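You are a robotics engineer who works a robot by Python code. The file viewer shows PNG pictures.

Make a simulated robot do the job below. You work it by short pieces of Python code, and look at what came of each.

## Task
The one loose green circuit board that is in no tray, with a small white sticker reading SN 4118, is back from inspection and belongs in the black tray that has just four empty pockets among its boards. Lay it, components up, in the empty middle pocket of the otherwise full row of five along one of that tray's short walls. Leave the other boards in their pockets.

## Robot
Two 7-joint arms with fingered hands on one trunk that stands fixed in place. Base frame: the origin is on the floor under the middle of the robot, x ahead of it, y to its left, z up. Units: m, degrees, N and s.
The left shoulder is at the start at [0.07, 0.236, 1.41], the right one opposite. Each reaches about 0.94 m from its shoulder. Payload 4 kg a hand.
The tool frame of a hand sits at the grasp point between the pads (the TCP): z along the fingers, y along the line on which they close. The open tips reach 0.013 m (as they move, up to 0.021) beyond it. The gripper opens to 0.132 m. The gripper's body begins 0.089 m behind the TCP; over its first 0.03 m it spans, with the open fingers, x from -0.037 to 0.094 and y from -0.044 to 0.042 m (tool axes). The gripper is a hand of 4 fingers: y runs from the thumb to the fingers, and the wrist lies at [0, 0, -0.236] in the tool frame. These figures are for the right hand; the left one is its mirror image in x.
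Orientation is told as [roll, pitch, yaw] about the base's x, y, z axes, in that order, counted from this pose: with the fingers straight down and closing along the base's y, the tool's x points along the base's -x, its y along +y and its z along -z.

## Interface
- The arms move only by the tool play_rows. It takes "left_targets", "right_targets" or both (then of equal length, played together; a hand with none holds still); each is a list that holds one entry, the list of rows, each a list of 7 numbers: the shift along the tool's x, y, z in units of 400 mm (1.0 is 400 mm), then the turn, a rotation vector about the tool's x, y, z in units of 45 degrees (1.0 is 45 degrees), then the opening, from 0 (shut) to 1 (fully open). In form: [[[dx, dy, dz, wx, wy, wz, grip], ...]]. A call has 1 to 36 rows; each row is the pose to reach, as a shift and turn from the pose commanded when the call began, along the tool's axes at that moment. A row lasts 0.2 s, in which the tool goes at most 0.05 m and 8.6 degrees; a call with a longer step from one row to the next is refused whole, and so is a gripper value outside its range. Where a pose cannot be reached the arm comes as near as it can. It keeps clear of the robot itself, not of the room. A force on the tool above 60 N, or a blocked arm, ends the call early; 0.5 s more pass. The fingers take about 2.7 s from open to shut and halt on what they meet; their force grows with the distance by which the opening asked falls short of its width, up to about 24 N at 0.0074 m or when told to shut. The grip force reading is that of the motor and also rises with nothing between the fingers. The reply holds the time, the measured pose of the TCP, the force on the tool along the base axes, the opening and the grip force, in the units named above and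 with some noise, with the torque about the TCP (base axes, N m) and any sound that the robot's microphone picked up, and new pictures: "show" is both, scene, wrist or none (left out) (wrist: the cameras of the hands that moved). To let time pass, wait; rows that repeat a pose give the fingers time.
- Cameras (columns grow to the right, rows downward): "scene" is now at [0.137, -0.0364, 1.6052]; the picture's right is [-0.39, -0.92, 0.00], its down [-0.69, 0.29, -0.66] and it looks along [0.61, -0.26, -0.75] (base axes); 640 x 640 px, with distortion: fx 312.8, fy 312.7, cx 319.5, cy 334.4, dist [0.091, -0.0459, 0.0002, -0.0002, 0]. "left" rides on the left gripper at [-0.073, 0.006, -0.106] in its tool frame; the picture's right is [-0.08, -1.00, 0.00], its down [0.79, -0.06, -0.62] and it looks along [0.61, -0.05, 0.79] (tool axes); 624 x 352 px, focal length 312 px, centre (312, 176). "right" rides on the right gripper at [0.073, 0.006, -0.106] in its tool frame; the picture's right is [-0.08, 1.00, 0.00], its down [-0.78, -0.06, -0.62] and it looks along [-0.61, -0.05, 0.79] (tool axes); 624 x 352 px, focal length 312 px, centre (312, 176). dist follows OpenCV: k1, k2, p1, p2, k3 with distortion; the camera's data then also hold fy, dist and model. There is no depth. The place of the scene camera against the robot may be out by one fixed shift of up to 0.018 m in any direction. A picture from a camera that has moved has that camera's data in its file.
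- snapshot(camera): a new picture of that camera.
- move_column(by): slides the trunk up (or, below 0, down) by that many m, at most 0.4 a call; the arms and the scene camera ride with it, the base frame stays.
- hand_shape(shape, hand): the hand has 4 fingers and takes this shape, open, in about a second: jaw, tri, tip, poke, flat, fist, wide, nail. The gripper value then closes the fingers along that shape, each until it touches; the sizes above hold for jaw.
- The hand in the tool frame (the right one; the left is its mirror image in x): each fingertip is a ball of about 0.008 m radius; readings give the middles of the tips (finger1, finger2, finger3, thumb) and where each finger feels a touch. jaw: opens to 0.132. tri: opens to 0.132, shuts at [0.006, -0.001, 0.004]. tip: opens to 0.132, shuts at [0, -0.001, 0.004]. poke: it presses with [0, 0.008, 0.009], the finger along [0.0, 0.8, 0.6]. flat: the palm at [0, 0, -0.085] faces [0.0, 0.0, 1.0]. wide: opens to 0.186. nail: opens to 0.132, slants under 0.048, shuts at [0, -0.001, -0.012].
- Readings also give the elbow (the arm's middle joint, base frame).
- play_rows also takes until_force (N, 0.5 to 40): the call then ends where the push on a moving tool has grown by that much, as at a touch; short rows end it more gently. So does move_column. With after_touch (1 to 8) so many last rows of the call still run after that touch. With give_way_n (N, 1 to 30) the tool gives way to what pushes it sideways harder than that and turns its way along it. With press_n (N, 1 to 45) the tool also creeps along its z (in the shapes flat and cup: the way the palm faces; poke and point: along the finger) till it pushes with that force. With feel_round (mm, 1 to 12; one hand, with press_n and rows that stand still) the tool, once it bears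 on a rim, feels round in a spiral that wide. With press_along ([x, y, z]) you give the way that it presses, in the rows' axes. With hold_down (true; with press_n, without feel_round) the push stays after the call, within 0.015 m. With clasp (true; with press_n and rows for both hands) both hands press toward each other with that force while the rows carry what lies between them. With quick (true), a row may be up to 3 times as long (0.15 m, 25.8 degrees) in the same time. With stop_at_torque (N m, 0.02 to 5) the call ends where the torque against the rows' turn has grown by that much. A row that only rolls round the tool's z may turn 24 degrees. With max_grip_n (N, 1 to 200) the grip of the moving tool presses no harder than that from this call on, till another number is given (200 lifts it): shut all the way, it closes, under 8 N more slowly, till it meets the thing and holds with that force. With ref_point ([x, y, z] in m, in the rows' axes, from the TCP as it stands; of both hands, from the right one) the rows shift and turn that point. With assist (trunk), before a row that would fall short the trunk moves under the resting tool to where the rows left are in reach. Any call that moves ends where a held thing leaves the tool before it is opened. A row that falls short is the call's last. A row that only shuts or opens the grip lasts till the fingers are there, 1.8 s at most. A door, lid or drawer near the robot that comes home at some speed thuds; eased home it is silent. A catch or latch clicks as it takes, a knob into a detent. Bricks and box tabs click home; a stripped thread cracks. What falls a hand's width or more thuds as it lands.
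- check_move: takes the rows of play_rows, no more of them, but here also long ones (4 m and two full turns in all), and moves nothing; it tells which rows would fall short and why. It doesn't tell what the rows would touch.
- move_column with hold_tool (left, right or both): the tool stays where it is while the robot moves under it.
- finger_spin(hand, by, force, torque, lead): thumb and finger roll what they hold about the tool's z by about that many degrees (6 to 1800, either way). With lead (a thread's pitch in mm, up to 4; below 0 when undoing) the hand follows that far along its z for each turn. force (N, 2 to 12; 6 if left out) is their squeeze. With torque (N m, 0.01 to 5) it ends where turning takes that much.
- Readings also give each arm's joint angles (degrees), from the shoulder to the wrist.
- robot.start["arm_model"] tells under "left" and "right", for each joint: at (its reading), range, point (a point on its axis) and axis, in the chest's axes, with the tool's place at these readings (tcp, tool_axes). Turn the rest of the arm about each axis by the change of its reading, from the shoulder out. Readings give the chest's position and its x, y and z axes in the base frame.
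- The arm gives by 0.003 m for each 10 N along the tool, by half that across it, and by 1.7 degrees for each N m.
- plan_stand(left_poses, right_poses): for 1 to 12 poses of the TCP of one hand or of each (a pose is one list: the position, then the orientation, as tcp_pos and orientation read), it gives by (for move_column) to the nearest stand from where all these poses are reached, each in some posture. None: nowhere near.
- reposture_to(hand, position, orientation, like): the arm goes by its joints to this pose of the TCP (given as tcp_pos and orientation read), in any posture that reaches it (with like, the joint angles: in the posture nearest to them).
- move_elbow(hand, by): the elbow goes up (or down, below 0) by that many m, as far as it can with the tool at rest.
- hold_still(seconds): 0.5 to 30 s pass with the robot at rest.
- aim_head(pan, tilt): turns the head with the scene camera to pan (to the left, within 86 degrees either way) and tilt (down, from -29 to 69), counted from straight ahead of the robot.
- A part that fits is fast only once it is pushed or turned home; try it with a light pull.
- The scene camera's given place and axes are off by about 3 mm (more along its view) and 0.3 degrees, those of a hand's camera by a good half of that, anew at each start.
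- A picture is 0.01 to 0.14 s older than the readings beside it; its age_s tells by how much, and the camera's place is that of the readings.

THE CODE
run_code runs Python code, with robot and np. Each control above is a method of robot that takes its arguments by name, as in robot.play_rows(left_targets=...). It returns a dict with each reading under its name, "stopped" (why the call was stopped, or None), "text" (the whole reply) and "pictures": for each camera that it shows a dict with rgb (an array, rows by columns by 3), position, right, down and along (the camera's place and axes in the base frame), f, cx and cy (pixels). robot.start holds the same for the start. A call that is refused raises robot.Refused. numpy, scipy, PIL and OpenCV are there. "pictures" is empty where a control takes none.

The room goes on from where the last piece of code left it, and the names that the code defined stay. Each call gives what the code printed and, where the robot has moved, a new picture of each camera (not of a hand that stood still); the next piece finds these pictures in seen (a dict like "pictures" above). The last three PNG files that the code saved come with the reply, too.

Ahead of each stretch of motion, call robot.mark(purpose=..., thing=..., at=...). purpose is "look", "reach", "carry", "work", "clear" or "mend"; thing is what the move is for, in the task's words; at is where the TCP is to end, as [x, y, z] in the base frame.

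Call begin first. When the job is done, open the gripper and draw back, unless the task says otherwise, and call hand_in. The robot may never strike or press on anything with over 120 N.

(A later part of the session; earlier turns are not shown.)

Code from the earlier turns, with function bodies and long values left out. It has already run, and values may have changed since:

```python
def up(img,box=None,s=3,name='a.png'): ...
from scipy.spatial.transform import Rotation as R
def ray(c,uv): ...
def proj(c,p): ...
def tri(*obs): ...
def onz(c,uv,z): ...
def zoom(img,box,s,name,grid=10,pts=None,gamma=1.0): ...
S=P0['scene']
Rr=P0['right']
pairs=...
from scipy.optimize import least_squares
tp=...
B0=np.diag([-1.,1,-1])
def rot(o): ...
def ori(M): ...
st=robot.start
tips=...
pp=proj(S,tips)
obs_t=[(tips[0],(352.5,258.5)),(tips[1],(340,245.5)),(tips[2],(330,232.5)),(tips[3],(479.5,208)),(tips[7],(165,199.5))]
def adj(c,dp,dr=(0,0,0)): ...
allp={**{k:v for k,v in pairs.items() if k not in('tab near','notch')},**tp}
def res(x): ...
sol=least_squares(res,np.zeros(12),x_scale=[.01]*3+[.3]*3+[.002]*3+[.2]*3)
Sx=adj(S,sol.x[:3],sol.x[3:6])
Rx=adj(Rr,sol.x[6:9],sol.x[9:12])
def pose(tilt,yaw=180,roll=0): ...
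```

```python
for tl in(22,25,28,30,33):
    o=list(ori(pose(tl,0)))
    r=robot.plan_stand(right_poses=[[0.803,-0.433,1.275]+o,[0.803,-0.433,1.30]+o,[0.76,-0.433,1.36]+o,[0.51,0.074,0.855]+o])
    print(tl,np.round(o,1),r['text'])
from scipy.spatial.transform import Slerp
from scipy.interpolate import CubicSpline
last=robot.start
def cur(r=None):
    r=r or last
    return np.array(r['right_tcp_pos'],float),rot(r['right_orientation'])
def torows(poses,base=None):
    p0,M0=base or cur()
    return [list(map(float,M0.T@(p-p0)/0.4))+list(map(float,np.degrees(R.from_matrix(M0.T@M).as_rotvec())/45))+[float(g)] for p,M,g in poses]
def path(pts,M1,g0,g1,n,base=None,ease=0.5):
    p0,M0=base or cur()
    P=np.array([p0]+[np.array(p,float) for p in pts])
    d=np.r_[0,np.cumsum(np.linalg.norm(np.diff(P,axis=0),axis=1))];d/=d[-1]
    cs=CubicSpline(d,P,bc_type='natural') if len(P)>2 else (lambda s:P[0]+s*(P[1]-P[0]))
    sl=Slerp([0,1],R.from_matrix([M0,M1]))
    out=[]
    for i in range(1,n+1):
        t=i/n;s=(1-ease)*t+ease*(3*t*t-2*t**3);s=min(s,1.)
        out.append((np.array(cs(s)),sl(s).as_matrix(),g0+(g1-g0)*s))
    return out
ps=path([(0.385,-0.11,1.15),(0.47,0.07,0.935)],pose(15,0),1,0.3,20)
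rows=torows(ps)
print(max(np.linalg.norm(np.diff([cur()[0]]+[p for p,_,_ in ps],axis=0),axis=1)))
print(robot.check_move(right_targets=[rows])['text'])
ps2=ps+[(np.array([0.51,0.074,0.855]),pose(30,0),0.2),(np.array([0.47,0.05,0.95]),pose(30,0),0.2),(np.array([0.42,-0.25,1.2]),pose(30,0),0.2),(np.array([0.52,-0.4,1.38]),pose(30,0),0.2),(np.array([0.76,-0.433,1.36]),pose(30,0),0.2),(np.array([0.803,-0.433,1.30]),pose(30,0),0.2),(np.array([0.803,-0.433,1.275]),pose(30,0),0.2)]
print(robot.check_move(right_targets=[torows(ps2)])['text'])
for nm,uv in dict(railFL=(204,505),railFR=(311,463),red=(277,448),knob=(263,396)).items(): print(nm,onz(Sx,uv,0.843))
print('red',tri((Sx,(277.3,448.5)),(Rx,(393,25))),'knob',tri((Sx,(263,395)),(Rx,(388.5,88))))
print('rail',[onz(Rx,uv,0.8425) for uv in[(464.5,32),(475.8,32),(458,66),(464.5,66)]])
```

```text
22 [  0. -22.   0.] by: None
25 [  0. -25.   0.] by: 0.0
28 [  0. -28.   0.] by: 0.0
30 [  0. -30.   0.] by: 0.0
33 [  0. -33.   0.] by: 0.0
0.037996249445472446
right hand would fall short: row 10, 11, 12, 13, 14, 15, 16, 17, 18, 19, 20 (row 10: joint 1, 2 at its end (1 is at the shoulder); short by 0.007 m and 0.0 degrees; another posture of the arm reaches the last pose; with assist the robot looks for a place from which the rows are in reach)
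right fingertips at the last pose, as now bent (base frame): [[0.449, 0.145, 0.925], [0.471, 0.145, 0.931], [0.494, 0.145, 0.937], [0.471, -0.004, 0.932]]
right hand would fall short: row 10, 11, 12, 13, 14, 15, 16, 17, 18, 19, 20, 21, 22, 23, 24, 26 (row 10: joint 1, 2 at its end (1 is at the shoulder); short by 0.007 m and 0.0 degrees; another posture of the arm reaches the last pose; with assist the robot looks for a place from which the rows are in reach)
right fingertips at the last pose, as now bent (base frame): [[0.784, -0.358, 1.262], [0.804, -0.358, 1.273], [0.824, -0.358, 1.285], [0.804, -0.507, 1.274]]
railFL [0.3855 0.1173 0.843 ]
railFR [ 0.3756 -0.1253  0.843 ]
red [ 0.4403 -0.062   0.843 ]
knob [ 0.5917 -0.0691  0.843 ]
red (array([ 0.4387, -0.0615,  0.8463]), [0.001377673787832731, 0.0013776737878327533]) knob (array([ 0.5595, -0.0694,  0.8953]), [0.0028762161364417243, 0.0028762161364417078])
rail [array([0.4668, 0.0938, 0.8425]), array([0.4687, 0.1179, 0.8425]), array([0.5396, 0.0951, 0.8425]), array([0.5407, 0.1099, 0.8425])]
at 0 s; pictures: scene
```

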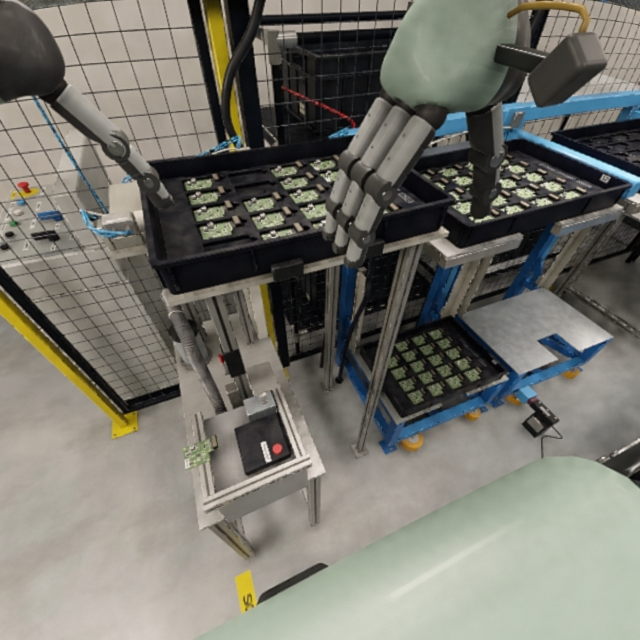

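```python
AM=robot.start['arm_model']
def fk(q,hand='right',r=None,allp=False):
    m=AM[hand];r=r or robot.start
    C=np.array(r['chest axes']).T;c=np.array(r['chest position'])
    M=np.eye(3);t=np.zeros(3);pts=[]
    for i in range(7):
        p=np.array(m['point'][i]);a=np.array(m['axis'][i]);a=a/np.linalg.norm(a)
        pts.append(c+C@(M@p+t))
        Ri=R.from_rotvec(a*np.radians(q[i]-m['at'][i])).as_matrix()
        t=t+M@(p-Ri@p);M=M@Ri
    tcp=c+C@(M@np.array(m['tcp'])+t);A=C@M@np.array(m['tool_axes']).T
    return (tcp,A,pts) if allp else (tcp,A)
q0=np.array(AM['right']['at']);print(fk(q0))
lo,hi=np.array(AM['right']['range']).T
def ik(p,M,qs,w=1e-5,r=None):
    def f(q):
        t,A=fk(q,r=r);return np.r_[t-p,0.2*R.from_matrix(A@M.T).as_rotvec(),w*(q-qs)]
    s=least_squares(f,np.clip(qs,lo+1e-3,hi-1e-3),bounds=(lo,hi));return s.x,np.linalg.norm(s.fun[:6])
rng=np.random.default_rng(0)
for nm,p,M in[('pick',np.array([0.51,0.074,0.855]),pose(28,0)),('place',np.array([0.803,-0.433,1.28]),pose(28,0))]:
    sols=[]
    for i in range(40):
        q,e=ik(p,M,rng.uniform(lo,hi),1e-6)
        if e<1e-3: sols.append(q)
    sols.sort(key=lambda q:q[0])
    print(nm)
    for q in sols: print(q.round(0),fk(q,allp=True)[2][3].round(2),'margin',np.minimum(q-lo,hi-q).min().round(0))
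```

```text
(array([ 0.3402, -0.2264,  1.4521]), array([[-1.    ,  0.0003,  0.0024],
       [ 0.0003,  1.    ,  0.0006],
       [-0.0024,  0.0006, -1.    ]]))
pick
[ 13.  -7. -57.  78.  49. -68. -81.] [ 0.16 -0.17  1.08] margin 16.0
[ 14.  -6. -57.  78.  48. -69. -80.] [ 0.17 -0.17  1.08] margin 17.0
[ 17.  -2. -62.  80.  39. -73. -66.] [ 0.18 -0.2   1.08] margin 21.0
[ 26.   6. -68.  83.  -2. -77. -21.] [ 0.23 -0.24  1.1 ] margin 29.0
[ 31.   7. -70.  82. -23. -76.   2.] [ 0.26 -0.25  1.12] margin 30.0
[ 33.   7. -71.  82. -29. -75.   9.] [ 0.27 -0.25  1.12] margin 30.0
[ 35.   7. -73.  81. -34. -74.  15.] [ 0.28 -0.25  1.13] margin 30.0
[ 37.   7. -74.  80. -39. -73.  22.] [ 0.29 -0.25  1.14] margin 30.0
[ 39.   6. -76.  80. -42. -72.  26.] [ 0.3  -0.24  1.14] margin 29.0
[ 42.   6. -79.  79. -47. -70.  33.] [ 0.31 -0.24  1.15] margin 29.0
[  64.   -2. -109.   76.  -58.  -48.   73.] [ 0.38 -0.2   1.25] margin 21.0
[  66.   -2. -111.   76.  -58.  -46.   74.] [ 0.38 -0.19  1.26] margin 21.0
[  67.   -3. -113.   76.  -57.  -45.   77.] [ 0.38 -0.19  1.27] margin 20.0
[  86.  -21. -145.   79.  -44.  -22.  106.] [ 0.38 -0.09  1.36] margin 2.0
[  86.  -22. -145.   79.  -44.  -22.  107.] [ 0.38 -0.09  1.36] margin 1.0
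place
[  69.   13.   16.   54.  -10.  -97. -101.] [ 0.4  -0.32  1.32] margin 18.0
[ 79.  21.  13.  35. -61. -87. -53.] [ 0.39 -0.36  1.38] margin 23.0
[ 82.  23.   6.  29. -67. -81. -46.] [ 0.39 -0.38  1.4 ] margin 17.0
[ 89.  26. -13.  20. -72. -65. -36.] [ 0.39 -0.38  1.44] margin 12.0
[ 95.  26. -30.  13. -74. -50. -32.] [ 0.39 -0.37  1.47] margin 10.0
[101.  11.  55.   8.  74. -38. 172.] [ 0.4  -0.33  1.49] margin 0.0
[101.  11.  55.   8.  74. -38. 172.] [ 0.4  -0.33  1.49] margin 0.0
[ 104.   15. -120.    2.  -72.   32.   -4.] [ 0.41 -0.3   1.48] margin 0.0
[ 105.   21. -105.   12.  -74.   16.   -5.] [ 0.4  -0.33  1.49] margin 10.0
[106.  14. 112.  15.  74.  15. 147.] [ 0.39 -0.35  1.49] margin 10.0
[ 107.   25. -107.   20.  -72.   16.   -0.] [ 0.39 -0.35  1.5 ] margin 12.0
[107.  12. 114.  20.  72.  16. 143.] [ 0.39 -0.33  1.5 ] margin 12.0
[ 108.   26. -112.   25.  -70.   19.    4.] [ 0.38 -0.36  1.5 ] margin 14.0
[ 108.   27. -113.   26.  -69.   20.    5.] [ 0.38 -0.37  1.5 ] margin 15.0
[ 109.   27. -113.   27.  -69.   20.    5.] [ 0.38 -0.37  1.5 ] margin 15.0
[111.   9. 122.  29.  67.  23. 134.] [ 0.39 -0.32  1.51] margin 17.0
[ 115.   28. -134.   40.  -55.   32.   23.] [ 0.37 -0.38  1.53] margin 13.0
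[117.   9. 140.  43.  50.  34. 115.] [ 0.38 -0.31  1.55] margin 7.0
[118.   9. 143.  44.  47.  35. 112.] [ 0.38 -0.31  1.55] margin 4.0
[119.  10. 144.  45.  46.  36. 111.] [ 0.38 -0.31  1.55] margin 3.0
[ 119.   28. -145.   45.  -46.   36.   32.] [ 0.36 -0.38  1.54] margin 2.0
[119.  10. 145.  46.  45.  36. 110.] [ 0.38 -0.31  1.55] margin 2.0
[ 120.   27. -147.   46.  -44.   37.   34.] [ 0.36 -0.38  1.54] margin 0.0
[ 120.   27. -147.   46.  -44.   37.   34.] [ 0.36 -0.38  1.54] margin 0.0
[ 120.   27. -147.   46.  -44.   37.   34.] [ 0.36 -0.38  1.54] margin 0.0
[ 120.   27. -147.   46.  -44.   37.   34.] [ 0.36 -0.38  1.54] margin 0.0
[120.  10. 147.  46.  43.  37. 108.] [ 0.38 -0.31  1.56] margin 0.0
[120.  10. 147.  46.  43.  37. 108.] [ 0.38 -0.31  1.56] margin 0.0
at 0 s; pictures: none, as the robot has not moved
```

```python
pre=np.array([0.47,0.07,0.935]);Mpre=pose(15,0)
for qs in ([60,0,-105,85,-58,-45,70],[40,10,-80,90,-45,-65,30],[70,0,-115,85,-58,-35,80]):
    qg,e=ik(pre,Mpre,np.array(qs,float),1e-4);print(qg.round(0),e)
    for s in np.linspace(0,1,11):
        t,A,pts=fk(q0+s*(qg-q0),allp=True);print(round(s,1),t.round(2),ori(A).round(0),pts[3].round(2))
for via in [(0.42,-0.30,1.15),(0.38,-0.35,1.15),(0.45,-0.2,1.15),(0.45,-0.1,1.25),(0.35,-0.25,1.05),(0.42,-0.25,1.05)]:
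    ps=path([via,pre],Mpre,1,0.3,22)
    print(via,robot.check_move(right_targets=[torows(ps)])['text'].split('\n')[0])
```

```text
[ 70.   1. -97.  86. -80. -34.  84.] 0.00013137998026601811
0.0 [ 0.34 -0.23  1.45] [ 0. -0. -0.] [ 0.09 -0.41  1.71]
0.1 [ 0.38 -0.31  1.45] [ 13.  -6. -16.] [ 0.07 -0.48  1.66]
0.2 [ 0.42 -0.38  1.4 ] [ 24.  -5. -30.] [ 0.06 -0.54  1.58]
0.3 [ 0.44 -0.42  1.32] [ 31.   2. -40.] [ 0.07 -0.57  1.49]
0.4 [ 0.47 -0.41  1.22] [ 33.  11. -45.] [ 0.11 -0.58  1.41]
0.5 [ 0.49 -0.34  1.13] [ 32.  17. -45.] [ 0.16 -0.57  1.34]
0.6 [ 0.5  -0.25  1.05] [ 27.  21. -41.] [ 0.22 -0.52  1.28]
0.7 [ 0.5  -0.14  0.99] [ 22.  19. -35.] [ 0.28 -0.46  1.25]
0.8 [ 0.48 -0.05  0.96] [ 16.  13. -25.] [ 0.34 -0.38  1.24]
0.9 [0.47 0.02 0.94] [  9.   1. -14.] [ 0.38 -0.3   1.26]
1.0 [0.47 0.07 0.93] [  0. -15.   0.] [ 0.4  -0.21  1.29]
[ 65.   1. -90.  85. -84. -40.  81.] 0.0006190374060726339
0.0 [ 0.34 -0.23  1.45] [ 0. -0. -0.] [ 0.09 -0.41  1.71]
0.1 [ 0.39 -0.31  1.45] [ 12.  -7. -16.] [ 0.07 -0.48  1.66]
0.2 [ 0.42 -0.39  1.41] [ 23.  -6. -30.] [ 0.06 -0.54  1.58]
0.3 [ 0.45 -0.43  1.32] [ 30.   1. -40.] [ 0.07 -0.57  1.5 ]
0.4 [ 0.47 -0.42  1.22] [ 31.   9. -46.] [ 0.1  -0.58  1.41]
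0.5 [ 0.49 -0.37  1.12] [ 29.  15. -47.] [ 0.15 -0.57  1.34]
0.6 [ 0.5  -0.27  1.04] [ 25.  18. -43.] [ 0.21 -0.53  1.28]
0.7 [ 0.5  -0.17  0.98] [ 20.  17. -36.] [ 0.27 -0.46  1.24]
0.8 [ 0.48 -0.07  0.95] [ 14.  11. -27.] [ 0.33 -0.39  1.23]
0.9 [0.47 0.01 0.93] [  8.   0. -14.] [ 0.37 -0.3   1.24]
1.0 [0.47 0.07 0.93] [  0. -15.   0.] [ 0.39 -0.21  1.26]
[  78.   -1. -107.   88.  -72.  -26.   89.] 8.584326076304053e-05
0.0 [ 0.34 -0.23  1.45] [ 0. -0. -0.] [ 0.09 -0.41  1.71]
0.1 [ 0.38 -0.31  1.45] [ 14.  -6. -16.] [ 0.07 -0.48  1.65]
0.2 [ 0.41 -0.38  1.4 ] [ 26.  -3. -30.] [ 0.06 -0.54  1.58]
0.3 [ 0.44 -0.41  1.32] [ 34.   5. -39.] [ 0.07 -0.58  1.49]
0.4 [ 0.47 -0.38  1.23] [ 37.  14. -43.] [ 0.11 -0.58  1.41]
0.5 [ 0.5  -0.31  1.14] [ 36.  21. -42.] [ 0.17 -0.56  1.33]
0.6 [ 0.51 -0.2   1.07] [ 32.  24. -38.] [ 0.23 -0.52  1.29]
0.7 [ 0.49 -0.1   1.01] [ 26.  22. -31.] [ 0.3  -0.45  1.26]
0.8 [ 0.47 -0.01  0.98] [ 18.  15. -23.] [ 0.36 -0.37  1.27]
0.9 [0.46 0.04 0.95] [ 10.   2. -13.] [ 0.39 -0.29  1.29]
1.0 [0.47 0.07 0.93] [  0. -15.   0.] [ 0.41 -0.2   1.33]
(0.42, -0.3, 1.15) right hand would fall short: row 15, 16, 17, 18, 19, 20, 21, 22 (row 15: joint 1, 2 at its end (1 is at the shoulder); short by 0.028 m and 1.0 degrees; another posture of the arm reaches the last pose; with assist the robot looks for a place from which the rows are in reach)
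(0.38, -0.35, 1.15) right hand would fall short: row 15, 16, 17, 18, 19, 20, 21, 22 (row 15: joint 1, 2 at its end (1 is at the shoulder); short by 0.005 m and 0.0 degrees; another posture of the arm reaches the last pose; with assist the robot looks for a place from which the rows are in reach)
(0.45, -0.2, 1.15) right hand would fall short: row 14, 15, 16, 17, 18, 19, 20, 21, 22 (row 14: joint 1, 2 at its end (1 is at the shoulder); short by 0.037 m and 1.0 degrees; another posture of the arm reaches the last pose; with assist the robot looks for a place from which the rows are in reach)
(0.45, -0.1, 1.25) right hand would fall short: row 9, 10, 11, 12, 13, 14, 15, 16, 17, 18, 19, 20, 21, 22 (row 9: joint 2, 5 at its end (1 is at the shoulder); short by 0.024 m and 1.0 degrees; another posture of the arm reaches the last pose; with assist the robot looks for a place from which the rows are in reach)
(0.35, -0.25, 1.05) right hand would fall short: row 6, 7, 8, 9, 10, 11, 12, 13, 14, 15, 16, 17, 18, 19, 20, 21, 22 (row 6: joint 4 at its end (1 is at the shoulder); short by 0.027 m and 1.0 degrees; another posture of the arm reaches the last pose; with assist the robot looks for a place from which the rows are in reach)
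(0.42, -0.25, 1.05) right hand would fall short: row 14, 15, 16, 17, 18, 19, 20, 21, 22 (row 14: joint 1, 2 at its end (1 is at the shoulder); short by 0.014 m and 0.0 degrees; another posture of the arm reaches the last pose; with assist the robot looks for a place from which the rows are in reach)
at 0 s; pictures: scene
```

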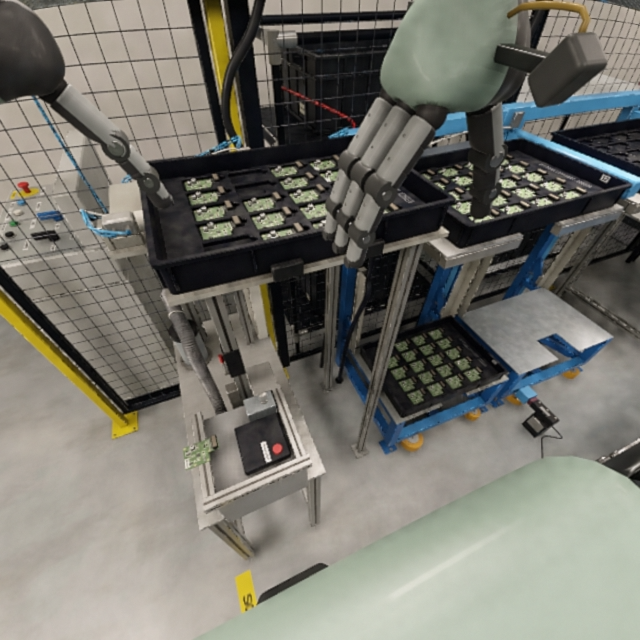

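```python
def hull(q):
    t,A,pts=fk(q,allp=True)
    loc=[[x,y,z] for x in(-.04,.04) for y,z in((-.085,.013),(.111,-0.01),(.05,-.138),(-.05,-.138))]+[[.11,0,-.13],[.04,.04,-.236],[-.04,-.04,-.236],[.04,-.04,-.236],[-.04,.04,-.236]]
    return t+np.array(loc)@A.T
def fkpath(qa,qb,n,mid=None):
    out=[]
    for s in np.linspace(0,1,n+1)[1:]:
        q=qa+s*(qb-qa)+(0 if mid is None else 4*s*(1-s)*mid)
        out.append(q)
    return out
qg,e=ik(pre,Mpre,np.array([70,0,-100,85,-70,-35,80.]),1e-4)
Q=fkpath(q0,qg,26)
print([ (round(hull(q)[:,0].max(),2),round(fk(q)[0][2],2)) for q in Q])
ps=[(*fk(q),1) for q in Q]
print(robot.check_move(right_targets=[torows(ps,fk(q0))])['text'].split('\n')[0])
# plain paths with more swing to the right / earlier tilt
import itertools
for via in [(0.40,-0.42,1.22),(0.42,-0.36,1.25),(0.45,-0.40,1.15),(0.38,-0.45,1.3)]:
  for Mv in [pose(10,0),pose(10,-30,20),pose(30,0),pose(20,-20)]:
    a=path([via],Mv,1,1,9,ease=0); b=path([(0.45,-0.15,1.02),pre],Mpre,1,1,18,base=(a[-1][0],a[-1][1]),ease=0)
    print(via,ori(Mv).round(0),robot.check_move(right_targets=[torows(a+b)])['text'].split('\n')[0][:150])
```

```text
[(np.float64(0.41), np.float64(1.46)), (np.float64(0.43), np.float64(1.45)), (np.float64(0.46), np.float64(1.44)), (np.float64(0.47), np.float64(1.43)), (np.float64(0.49), np.float64(1.41)), (np.float64(0.51), np.float64(1.38)), (np.float64(0.52), np.float64(1.35)), (np.float64(0.54), np.float64(1.32)), (np.float64(0.55), np.float64(1.28)), (np.float64(0.57), np.float64(1.24)), (np.float64(0.58), np.float64(1.2)), (np.float64(0.59), np.float64(1.16)), (np.float64(0.6), np.float64(1.13)), (np.float64(0.61), np.float64(1.1)), (np.float64(0.61), np.float64(1.07)), (np.float64(0.61), np.float64(1.04)), (np.float64(0.61), np.float64(1.02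)), (np.float64(0.6), np.float64(1.0)), (np.float64(0.59), np.float64(0.99)), (np.float64(0.58), np.float64(0.97)), (np.float64(0.56), np.float64(0.96)), (np.float64(0.55), np.float64(0.95)), (np.float64(0.53), np.float64(0.94)), (np.float64(0.52), np.float64(0.94)), (np.float64(0.51), np.float64(0.93)), (np.float64(0.51), np.float64(0.93))]
right hand would fall short: row 18, 19, 20, 21, 22, 23, 24, 25, 26 (row 18: joint 1, 2 at its end (1 is at the shoulder); short by 0.011 m and 1.0 degrees; another posture of the arm reaches the last pose; with assist the robot looks for a place from which the rows are in reach)
(0.4, -0.42, 1.22) [  0. -10.   0.] right hand would fall short: row 19, 20, 21, 22, 23, 24, 25, 26, 27 (row 19: joint 1, 2 at its end (1 is at the shoulder); short by 0.015 m and 0.0 de
(0.4, -0.42, 1.22) [ 22.   2. -31.] every row is in reach
(0.4, -0.42, 1.22) [  0. -30.   0.] right hand would fall short: row 8, 10, 11, 12, 13, 14, 15, 16, 17 (row 8: joint 4, 5 at its end (1 is at the shoulder); short by 0.023 m and 2.0 degr
(0.4, -0.42, 1.22) [  7. -19. -21.] right hand would fall short: row 19, 20, 21, 22, 23, 24, 25, 26, 27 (row 19: joint 1, 2 at its end (1 is at the shoulder); short by 0.016 m and 1.0 de
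(0.42, -0.36, 1.25) [  0. -10.   0.] right hand would fall short: row 19, 20, 21, 22, 23, 24, 25, 26, 27 (row 19: joint 1, 2 at its end (1 is at the shoulder); short by 0.027 m and 0.0 de
(0.42, -0.36, 1.25) [ 22.   2. -31.] right hand would fall short: row 20, 21, 22, 23, 24, 25, 26, 27 (row 20: joint 1, 2 at its end (1 is at the shoulder); short by 0.024 m and 2.0 degree
(0.42, -0.36, 1.25) [  0. -30.   0.] right hand would fall short: row 8, 9, 10, 11, 12, 13, 14, 15, 16, 17, 19, 20, 21, 22, 23, 24, 25, 26, 27 (row 8: joint 4, 5 at its end (1 is at the s
(0.42, -0.36, 1.25) [  7. -19. -21.] right hand would fall short: row 19, 20, 21, 22, 23, 24, 25, 26, 27 (row 19: joint 1, 2 at its end (1 is at the shoulder); short by 0.028 m and 1.0 de
(0.45, -0.4, 1.15) [  0. -10.   0.] right hand would fall short: row 18, 19, 20, 21, 22, 23, 24, 25, 26, 27 (row 18: joint 1, 2 at its end (1 is at the shoulder); short by 0.012 m and 0.
(0.45, -0.4, 1.15) [ 22.   2. -31.] right hand would fall short: row 19, 20, 21, 22, 23, 24, 25, 26, 27 (row 19: joint 1, 2 at its end (1 is at the shoulder); short by 0.006 m and 0.0 de
(0.45, -0.4, 1.15) [  0. -30.   0.] every row is in reach
(0.45, -0.4, 1.15) [  7. -19. -21.] right hand would fall short: row 18, 19, 20, 21, 22, 23, 24, 25, 26, 27 (row 18: joint 1, 2 at its end (1 is at the shoulder); short by 0.012 m and 1.
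(0.38, -0.45, 1.3) [  0. -10.   0.] right hand would fall short: row 20, 21, 22, 23, 24, 25, 26, 27 (row 20: joint 1, 2 at its end (1 is at the shoulder); short by 0.018 m and 0.0 degree
(0.38, -0.45, 1.3) [ 22.   2. -31.] right hand would fall short: row 21, 22, 23, 24, 25, 26, 27 (row 21: joint 1, 2 at its end (1 is at the shoulder); short by 0.025 m and 2.0 degrees; a
(0.38, -0.45, 1.3) [  0. -30.   0.] right hand would fall short: row 11, 12, 13, 14, 15, 16, 17, 18, 19, 20, 21, 22, 23, 24, 25, 26, 27 (row 11: joint 4, 5 at its end (1 is at the should
(0.38, -0.45, 1.3) [  7. -19. -21.] right hand would fall short: row 20, 21, 22, 23, 24, 25, 26, 27 (row 20: joint 1, 2 at its end (1 is at the shoulder); short by 0.019 m and 1.0 degree
at 0 s; pictures: scene
```

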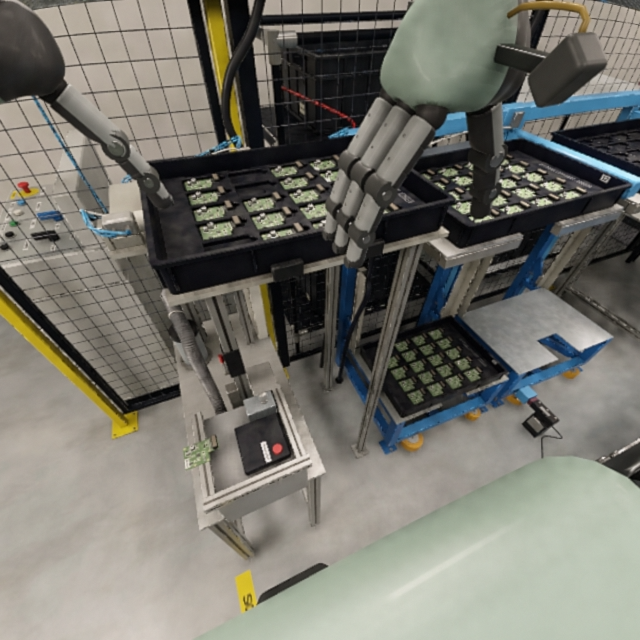

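```python
from scipy.spatial.transform import RotationSpline
def path2(pts,Ms,g0,g1,n,base=None,ease=0.4):
    p0,M0=base or cur()
    P=np.array([p0]+[np.array(p,float) for p in pts])
    d=np.r_[0,np.cumsum(np.linalg.norm(np.diff(P,axis=0),axis=1))];d/=d[-1]
    cs=CubicSpline(d,P,bc_type='natural');rs=RotationSpline(d,R.from_matrix([M0]+list(Ms)))
    ss=np.linspace(0,1,400);L=np.r_[0,np.cumsum(np.linalg.norm(np.diff(cs(ss),axis=0),axis=1))];L/=L[-1]
    out=[]
    for i in range(1,n+1):
        t=i/n;u=min((1-ease)*t+ease*(3*t*t-2*t**3),1);s=float(np.interp(u,L,ss))
        out.append((cs(s),rs(s).as_matrix(),g0+(g1-g0)*u))
    return out
for x in(0.36,0.40):
 for y in(-0.36,-0.40,-0.44):
  for z in(1.12,1.18):
   o=[]
   for Mv in [pose(8,0),pose(15,0),pose(22,0),pose(10,-20),pose(10,0,12)]:
    ps=path2([(x,y,z),(0.42,-0.17,1.01),pre],[Mv,pose(15,0),Mpre],1,.3,28)
    t=robot.check_move(right_targets=[torows(ps)])['text'].split('\n')[0]
    o.append('OK' if 'every' in t else t[t.find('(row'):][:26])
   print(x,y,z,o)
```

```text
0.36 -0.36 1.12 ['(row 19: joint 1, 2 at its', '(row 9: joint 4, 5 at its ', '(row 7: joint 4, 5 at its ', '(row 19: joint 1, 2 at its', 'OK']
0.36 -0.36 1.18 ['(row 18: joint 1, 2 at its', '(row 9: joint 4, 5 at its ', '(row 7: joint 4, 5 at its ', '(row 18: joint 1, 2 at its', 'OK']
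0.36 -0.4 1.12 ['(row 19: joint 1, 2 at its', 'OK', '(row 9: joint 4, 5 at its ', '(row 19: joint 1, 2 at its', 'OK']
0.36 -0.4 1.18 ['(row 19: joint 1, 2 at its', '(row 19: joint 1, 2 at its', '(row 9: joint 4, 5 at its ', '(row 19: joint 1, 2 at its', 'OK']
0.36 -0.44 1.12 ['(row 20: joint 1, 2 at its', 'OK', 'OK', 'OK', 'OK']
0.36 -0.44 1.18 ['(row 19: joint 1, 2 at its', 'OK', 'OK', '(row 19: joint 1, 2 at its', 'OK']
0.4 -0.36 1.12 ['(row 19: joint 1, 2 at its', '(row 19: joint 1, 2 at its', '(row 19: joint 1, 2 at its', '(row 19: joint 1, 2 at its', '(row 19: joint 1, 2 at its']
0.4 -0.36 1.18 ['(row 18: joint 1, 2 at its', '(row 18: joint 1, 2 at its', '(row 11: joint 4, 5 at its', '(row 18: joint 1, 2 at its', '(row 19: joint 1, 2 at its']
0.4 -0.4 1.12 ['(row 19: joint 1, 2 at its', '(row 19: joint 1, 2 at its', 'OK', '(row 19: joint 1, 2 at its', '(row 19: joint 1, 2 at its']
0.4 -0.4 1.18 ['(row 19: joint 1, 2 at its', '(row 19: joint 1, 2 at its', '(row 19: joint 1, 2 at its', '(row 19: joint 1, 2 at its', '(row 19: joint 1, 2 at its']
0.4 -0.44 1.12 ['(row 20: joint 1, 2 at its', '(row 20: joint 1, 2 at its', 'OK', '(row 20: joint 1, 2 at its', 'OK']
0.4 -0.44 1.18 ['(row 19: joint 1, 2 at its', '(row 19: joint 1, 2 at its', 'OK', '(row 19: joint 1, 2 at its', '(row 19: joint 1, 2 at its']
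at 0 s; pictures: scene
```

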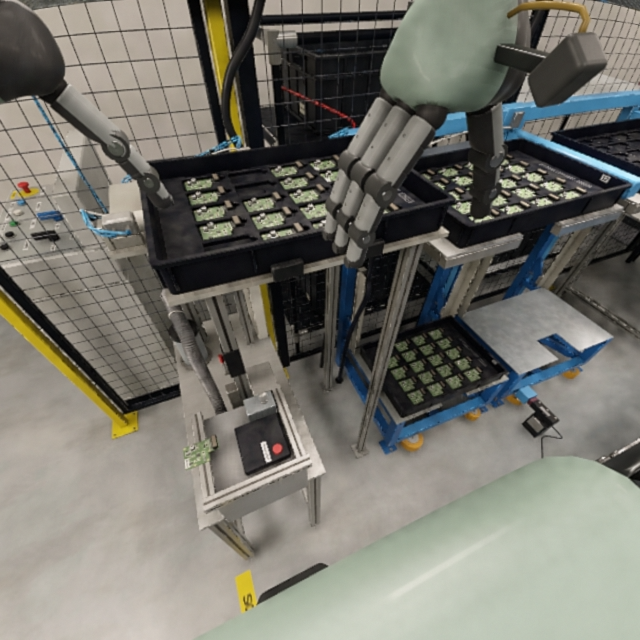

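```python
pre=np.array([0.475,0.075,0.925]);Mpre=pose(14,0)
def app(n): return path2([(0.36,-0.42,1.14),(0.41,-0.17,1.01),pre],[pose(13,0,9),pose(14,0,2),Mpre],1,.3,n)
ps=app(28)
print(np.array([p for p,_,_ in ps]).round(3))
print(robot.check_move(right_targets=[torows(ps)])['text'].split('\n')[0])
for tl in (27,30):
  Mg=pose(tl,0)
  for cv in ([(0.49,0.06,0.92),(0.44,-0.15,1.12),(0.47,-0.33,1.33),(0.60,-0.41,1.385),(0.76,-0.433,1.345)],[(0.49,0.06,0.92),(0.46,-0.08,1.12),(0.49,-0.22,1.33),(0.62,-0.35,1.385),(0.76,-0.433,1.345)]):
    ch=app(16)+[(np.array([0.51,0.074,0.855]),Mg,.2)]
    ch+=path2(cv,[Mg]*5,0,0,16,base=(ch[-1][0],Mg))
    ch+=[(np.array([0.803,-0.433,1.30]),Mg,0),(np.array([0.803,-0.433,1.275]),Mg,0)]
    print(tl,robot.check_move(right_targets=[torows(ch)])['text'].split('\n')[0])
```

```text
[[ 0.343 -0.243  1.435]
 [ 0.344 -0.26   1.418]
 [ 0.344 -0.278  1.398]
 [ 0.344 -0.298  1.377]
 [ 0.345 -0.319  1.355]
 [ 0.345 -0.341  1.33 ]
 [ 0.346 -0.363  1.303]
 [ 0.347 -0.385  1.275]
 [ 0.349 -0.404  1.243]
 [ 0.352 -0.42   1.208]
 [ 0.355 -0.427  1.17 ]
 [ 0.361 -0.416  1.133]
 [ 0.368 -0.39   1.104]
 [ 0.375 -0.357  1.082]
 [ 0.381 -0.321  1.064]
 [ 0.388 -0.284  1.049]
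 [ 0.395 -0.248  1.036]
 [ 0.402 -0.211  1.023]
 [ 0.409 -0.176  1.012]
 [ 0.416 -0.141  1.   ]
 [ 0.424 -0.108  0.989]
 [ 0.432 -0.076  0.978]
 [ 0.44  -0.046  0.968]
 [ 0.448 -0.017  0.958]
 [ 0.456  0.009  0.949]
 [ 0.463  0.033  0.94 ]
 [ 0.469  0.055  0.932]
 [ 0.475  0.075  0.925]]
every row is in reach
27 right hand would fall short: row 24, 25, 26, 27 (row 24: joint 4, 5 at its end (1 is at the shoulder); short by 0.023 m and 0.0 degrees; another posture of the arm reaches the last pose; with assist the robot looks for a place from which the rows are in reach)
27 every row is in reach
30 right hand would fall short: row 24, 25, 26, 27 (row 24: joint 4, 5 at its end (1 is at the shoulder); short by 0.038 m and 0.0 degrees; another posture of the arm reaches the last pose; with assist the robot looks for a place from which the rows are in reach)
30 every row is in reach
at 0 s; pictures: scene
```

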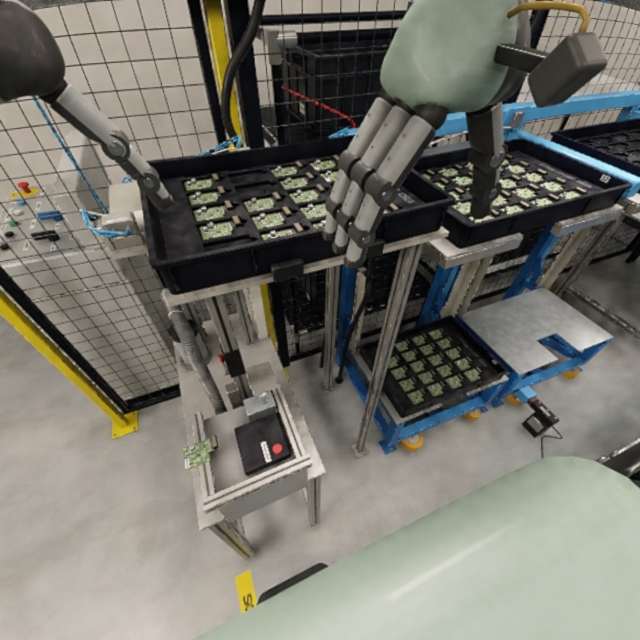

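```python
robot.mark(purpose="reach",thing="loose green circuit board SN 4118",at=[0.511,0.074,0.856])
last=robot.hand_shape(shape="tip",hand="right")
print(last['text'])
```

```text
t: 0.9
left_tcp_pos: [0.4823, 0.0591, 1.45]
left_orientation: [0.1, 0.1, 0.0]
left_wrist_force: [-0.4, 0.0, -0.5]
left_wrist_torque: [0.05, 0.03, 0.01]
left_gripper_width: 0.1321
left_grip_force: 0.0
left_shape: jaw
left_fingertips: [[-0.0234, 0.074, 0.0051], [-0.0001, 0.0732, 0.005], [0.0237, 0.074, 0.0052], [-0.0002, -0.076, 0.0036]]
left_joint angles: [159.8, 4.6, -133.0, 88.6, -62.6, 70.0, -106.6]
left_elbow: [0.2111, 0.2381, 1.7288]
right_tcp_pos: [0.343, -0.2279, 1.4506]
right_orientation: [0.1, 0.1, 0.0]
right_wrist_force: [0.0, -0.4, 0.4]
right_wrist_torque: [-0.01, -0.01, -0.01]
right_gripper_width: 0.1321
right_grip_force: 0.0
right_shape: tip
right_fingertips: [[0.0228, 0.1002, -0.01], [-0.0007, 0.0737, 0.0044], [-0.0232, 0.1004, -0.0098], [-0.0003, -0.0758, 0.0039]]
right_joint angles: [-0.2, 146.5, 45.2, 119.8, -78.7, 66.5, 62.6]
right_elbow: [0.0921, -0.4104, 1.7105]
trunk travel left (down, up): [-0.889, 0.051]
chest position: [0.0037, -0.0014, 1.4102]
chest axes: [[1.0, 0.0, -0.0024], [0.0, 1.0, 0.0007], [0.0024, -0.0007, 1.0]]
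head pan, tilt: [-22.9, 48.5]
at 1 s; pictures: scene
```

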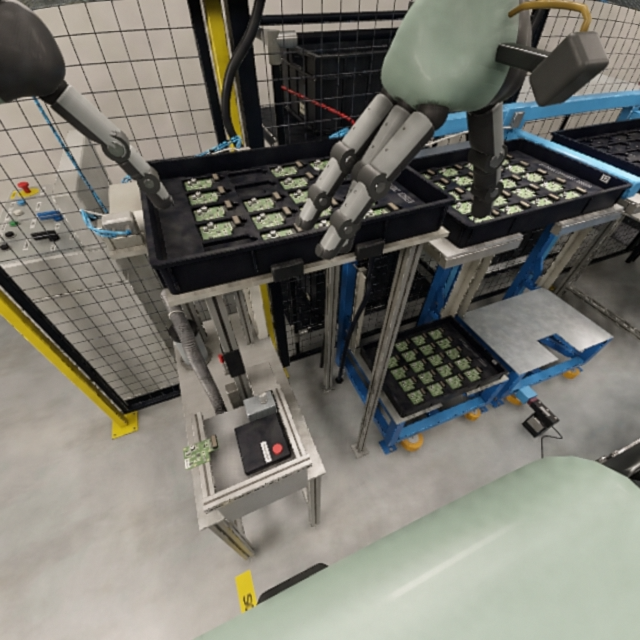

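```python
def show(r):
    for k in('t','stopped','right_tcp_pos','right_orientation','right_wrist_force','right_wrist_torque','right_gripper_width','right_grip_force','right_fingertips','right_joint angles','right_elbow','chest position'): print(k,r.get(k))
    for l in r['text'].split('\n'):
        if any(w in l for w in('touch','sound','short','stop','heard')): print('>>',l)
ps=app(28);rows=torows(ps)
t=robot.check_move(right_targets=[rows])['text'];print(t)
if 'every row' in t:
    last=robot.play_rows(right_targets=[rows],show='both');show(last)
    V1=last['pictures'];L1=last
    up(V1['right']['rgb'],None,2,'a.png')
```

```text
every row is in reach
right fingertips at the last pose, as now bent (base frame): [[0.45, 0.176, 0.93], [0.476, 0.15, 0.921], [0.495, 0.176, 0.941], [0.476, 0.0, 0.922]]
t 7.8
stopped None
right_tcp_pos [0.4737, 0.077, 0.9251]
right_orientation [0.1, -14.2, -0.2]
right_wrist_force [0.3, 0.3, -0.3]
right_wrist_torque [0.0, 0.01, 0.0]
right_gripper_width 0.0397
right_grip_force 0.1
right_fingertips [[0.0233, 0.1032, -0.0119], [0.0, 0.0275, 0.0052], [-0.0229, 0.1024, -0.0115], [0.0001, -0.0292, 0.0035]]
right_joint angles [79.2, -3.0, -110.3, 85.9, -69.2, -23.7, 89.3]
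right_elbow [0.4075, -0.1883, 1.3361]
chest position [0.0051, 0.001, 1.41]
at 8 s; pictures: scene, right, a.png
```

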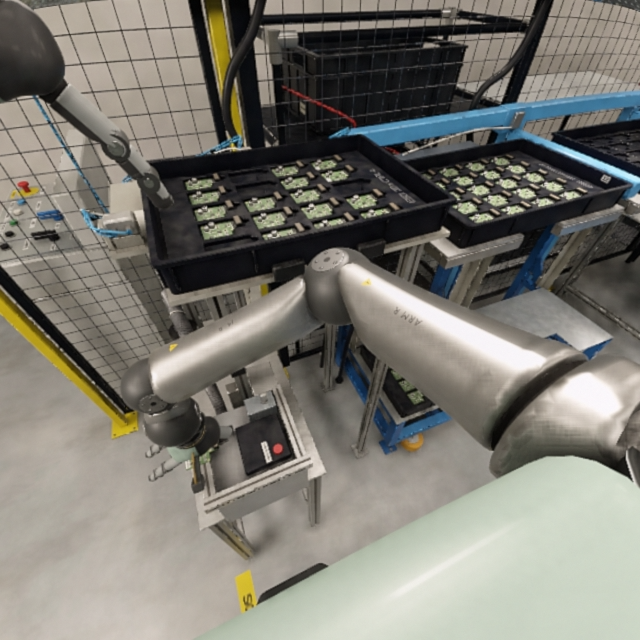

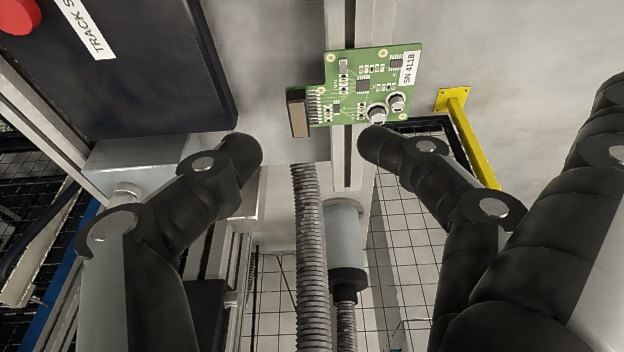

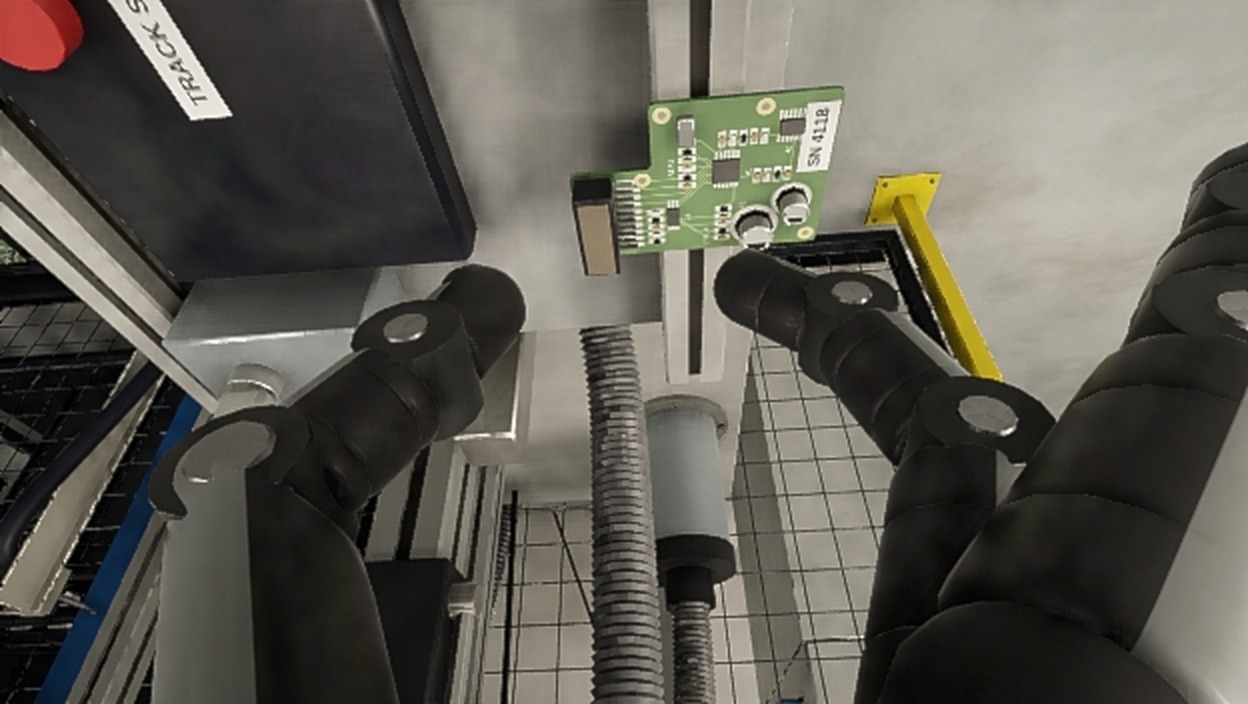

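```python
C1=V1['right'];print({k:v for k,v in C1.items() if k!='rgb'})
zoom(C1['rgb'],(275,35,435,145),8,'a.png')
zoom(C1['rgb'],(278,80,338,145),15,'b.png',gamma=0.7)
S1=V1['scene']
zoom(S1['rgb'],(290,130,460,240),8,'c.png',gamma=0.6)
```

```text
{'position': array([0.3782, 0.0844, 1.0096]), 'right': array([0.0776, 0.9968, 0.0213]), 'down': array([ 0.6111, -0.0644,  0.7889]), 'along': array([ 0.7877, -0.0483, -0.6141]), 'f': 312.5, 'cx': 312.0, 'cy': 176.0, 'age_s': 0.03}
at 8 s; pictures: a.png, b.png, c.png
```

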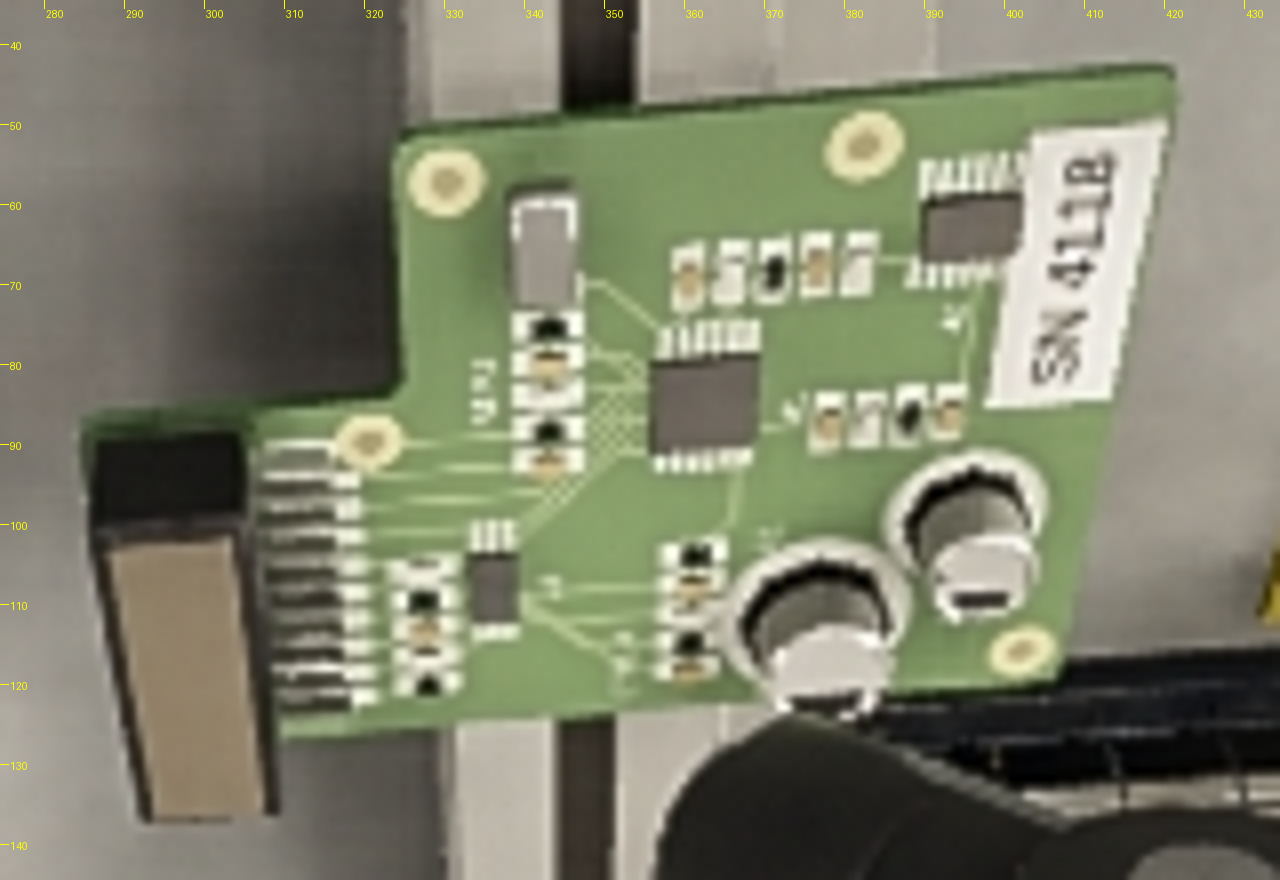

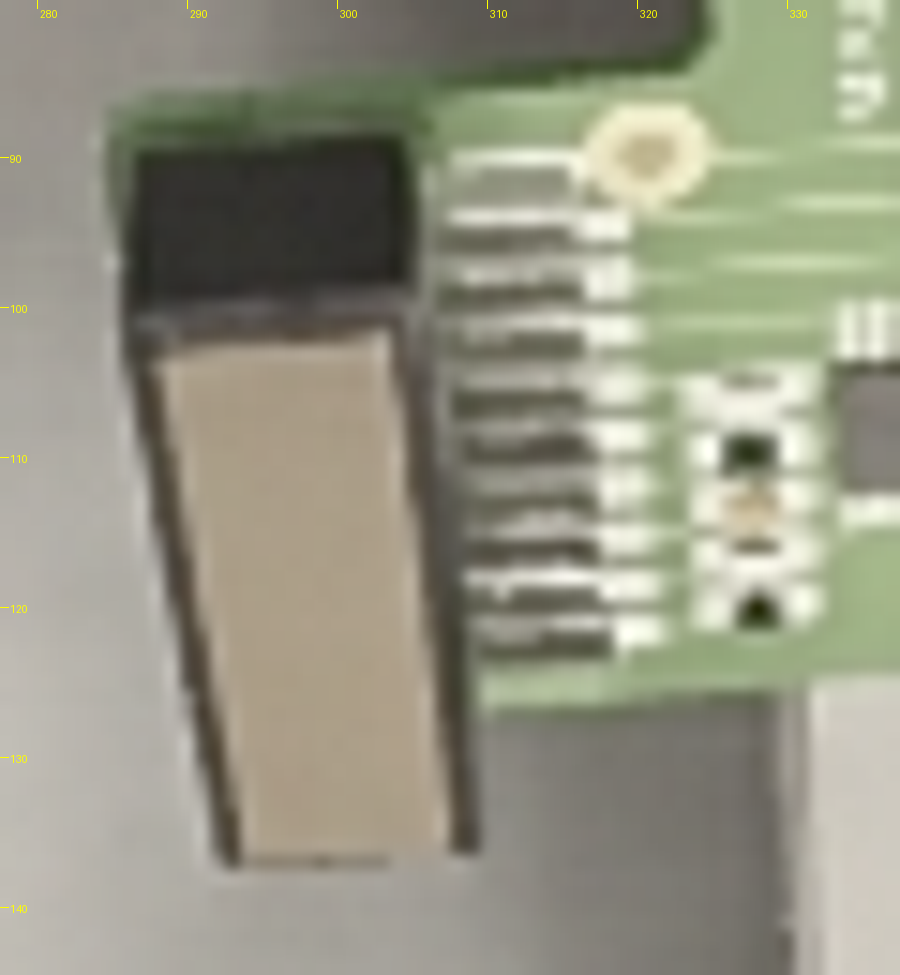

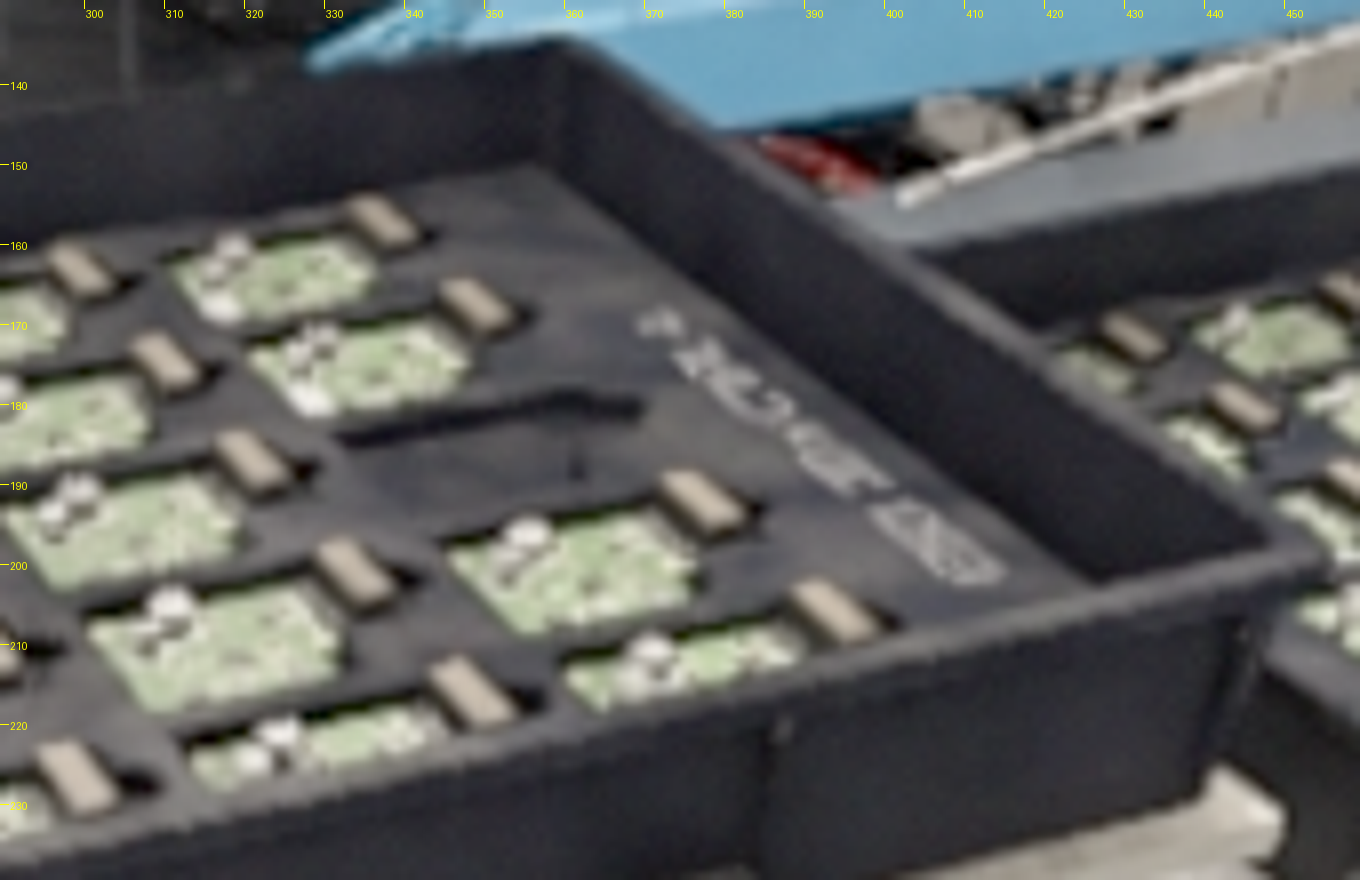

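```python
pads={'pad near right':(330.3,57.2),'pad near':(382.5,52.6),'pad notch':(320.6,89.7),'pad far left':(402.3,115.7)}
for k,uv in pads.items():
    print(k,tri((C1,uv),(Rx,pairs[k][1])),tri((C1,uv),(Sx,pairs[k][0]))[0],tri((C1,uv),(Sx,pairs[k][0]),(Rx,pairs[k][1]))[0])
for zb in (0.842,0.844):
    print('z',zb)
    for k,uv in {**pads,'NL':(421.5,43.7),'NR':(324,51.7),'FL':(406.5,120),'far2':(310,126.8),'notch':(324.7,84.3),'tab':(284.5,87.5),'cb1':(286.3,89.5),'cb2':(304.6,88.3)}.items(): print(' ',k,onz(C1,uv,zb))
    b=onz(C1,(295.4,88.9),zb);o,d=ray(C1,(295.6,99.8));t=(b[0]-o[0])/d[0];top=o+t*d;print('top',top)
    print([onz(C1,uv,top[2]) for uv in[(286,100.3),(305.3,99.2),(292,137.2),(309.5,136.5)]])
    print('rail',[onz(C1,uv,zb-.0016) for uv in[(327,40),(344.5,40),(354,40),(372,40),(331,135),(344,135),(351,135)]])
p,M=cur();tp_=[p+M@np.array(t) for t in last['right_fingertips']];print(tp_,proj(C1,tp_))
zoom(C1['rgb'],(190,110,450,200),5,'a.png',gamma=0.6,pts=proj(C1,tp_))
```

```text
pad near right (array([0.476 , 0.091 , 0.8521]), [0.001197331859853253, 0.0011973318598532802]) [0.4683 0.0908 0.8646] [0.4761 0.0922 0.8511]
pad near (array([0.4759, 0.12  , 0.8517]), [0.0012175474875687512, 0.0012175474875688243]) [0.4763 0.1217 0.8499] [0.4772 0.1221 0.8487]
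pad notch (array([0.4963, 0.0845, 0.8531]), [0.0011885159802951816, 0.001188515980295365]) [0.4904 0.0849 0.8609] [0.4961 0.0856 0.8526]
pad far left (array([0.5236, 0.1381, 0.8507]), [0.0009902603088584895, 0.0009902603088585852]) [0.5251 0.1399 0.848 ] [0.5246 0.1398 0.8488]
z 0.842
  pad near right [0.481  0.0907 0.842 ]
  pad near [0.4808 0.1212 0.842 ]
  pad notch [0.5034 0.0838 0.842 ]
  pad far left [0.5308 0.14   0.842 ]
  NL [0.4773 0.1429 0.842 ]
  NR [0.4772 0.0872 0.842 ]
  FL [0.5352 0.1436 0.842 ]
  far2 [0.535  0.0743 0.842 ]
  notch [0.4995 0.0866 0.842 ]
  tab [0.4996 0.0609 0.842 ]
  cb1 [0.5012 0.0618 0.842 ]
  cb2 [0.5014 0.0736 0.842 ]
top [0.5013 0.0679 0.853 ]
[array([0.5011, 0.062 , 0.853 ]), array([0.5014, 0.074 , 0.853 ]), array([0.5334, 0.0615, 0.853 ]), array([0.5339, 0.0738, 0.853 ])]
rail [array([0.4712, 0.0893, 0.8404]), array([0.472 , 0.0992, 0.8404]), array([0.4725, 0.1046, 0.8404]), array([0.4734, 0.1148, 0.8404]), array([0.5464, 0.0893, 0.8404]), array([0.5474, 0.0991, 0.8404]), array([0.5479, 0.1044, 0.8404])]
z 0.844
  pad near right [0.4798 0.0907 0.844 ]
  pad near [0.4796 0.1207 0.844 ]
  pad notch [0.5019 0.0838 0.844 ]
  pad far left [0.529  0.1393 0.844 ]
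  NL [0.4761 0.1422 0.844 ]
  NR [0.476  0.0872 0.844 ]
  FL [0.5333 0.1429 0.844 ]
  far2 [0.5332 0.0744 0.844 ]
  notch [0.4981 0.0866 0.844 ]
  tab [0.4981 0.0612 0.844 ]
  cb1 [0.4997 0.0621 0.844 ]
  cb2 [0.4999 0.0737 0.844 ]
top [0.4998 0.0681 0.8549]
[array([0.4996, 0.0622, 0.8549]), array([0.4999, 0.0741, 0.8549]), array([0.5315, 0.0618, 0.8549]), array([0.532 , 0.074 , 0.8549])]
rail [array([0.4701, 0.0892, 0.8424]), array([0.4709, 0.099 , 0.8424]), array([0.4714, 0.1043, 0.8424]), array([0.4723, 0.1144, 0.8424]), array([0.5445, 0.0892, 0.8424]), array([0.5454, 0.0989, 0.8424]), array([0.5459, 0.1042, 0.8424])]
[array([0.4485, 0.1803, 0.9311]), array([0.4751, 0.1045, 0.9201]), array([0.4934, 0.1793, 0.942 ]), array([0.4744, 0.0478, 0.9216])] [[625.7096  96.6118]
 [373.5247 145.5234]
 [561.9859 202.8901]
 [238.6162 156.3546]]
at 8 s; pictures: a.png
```

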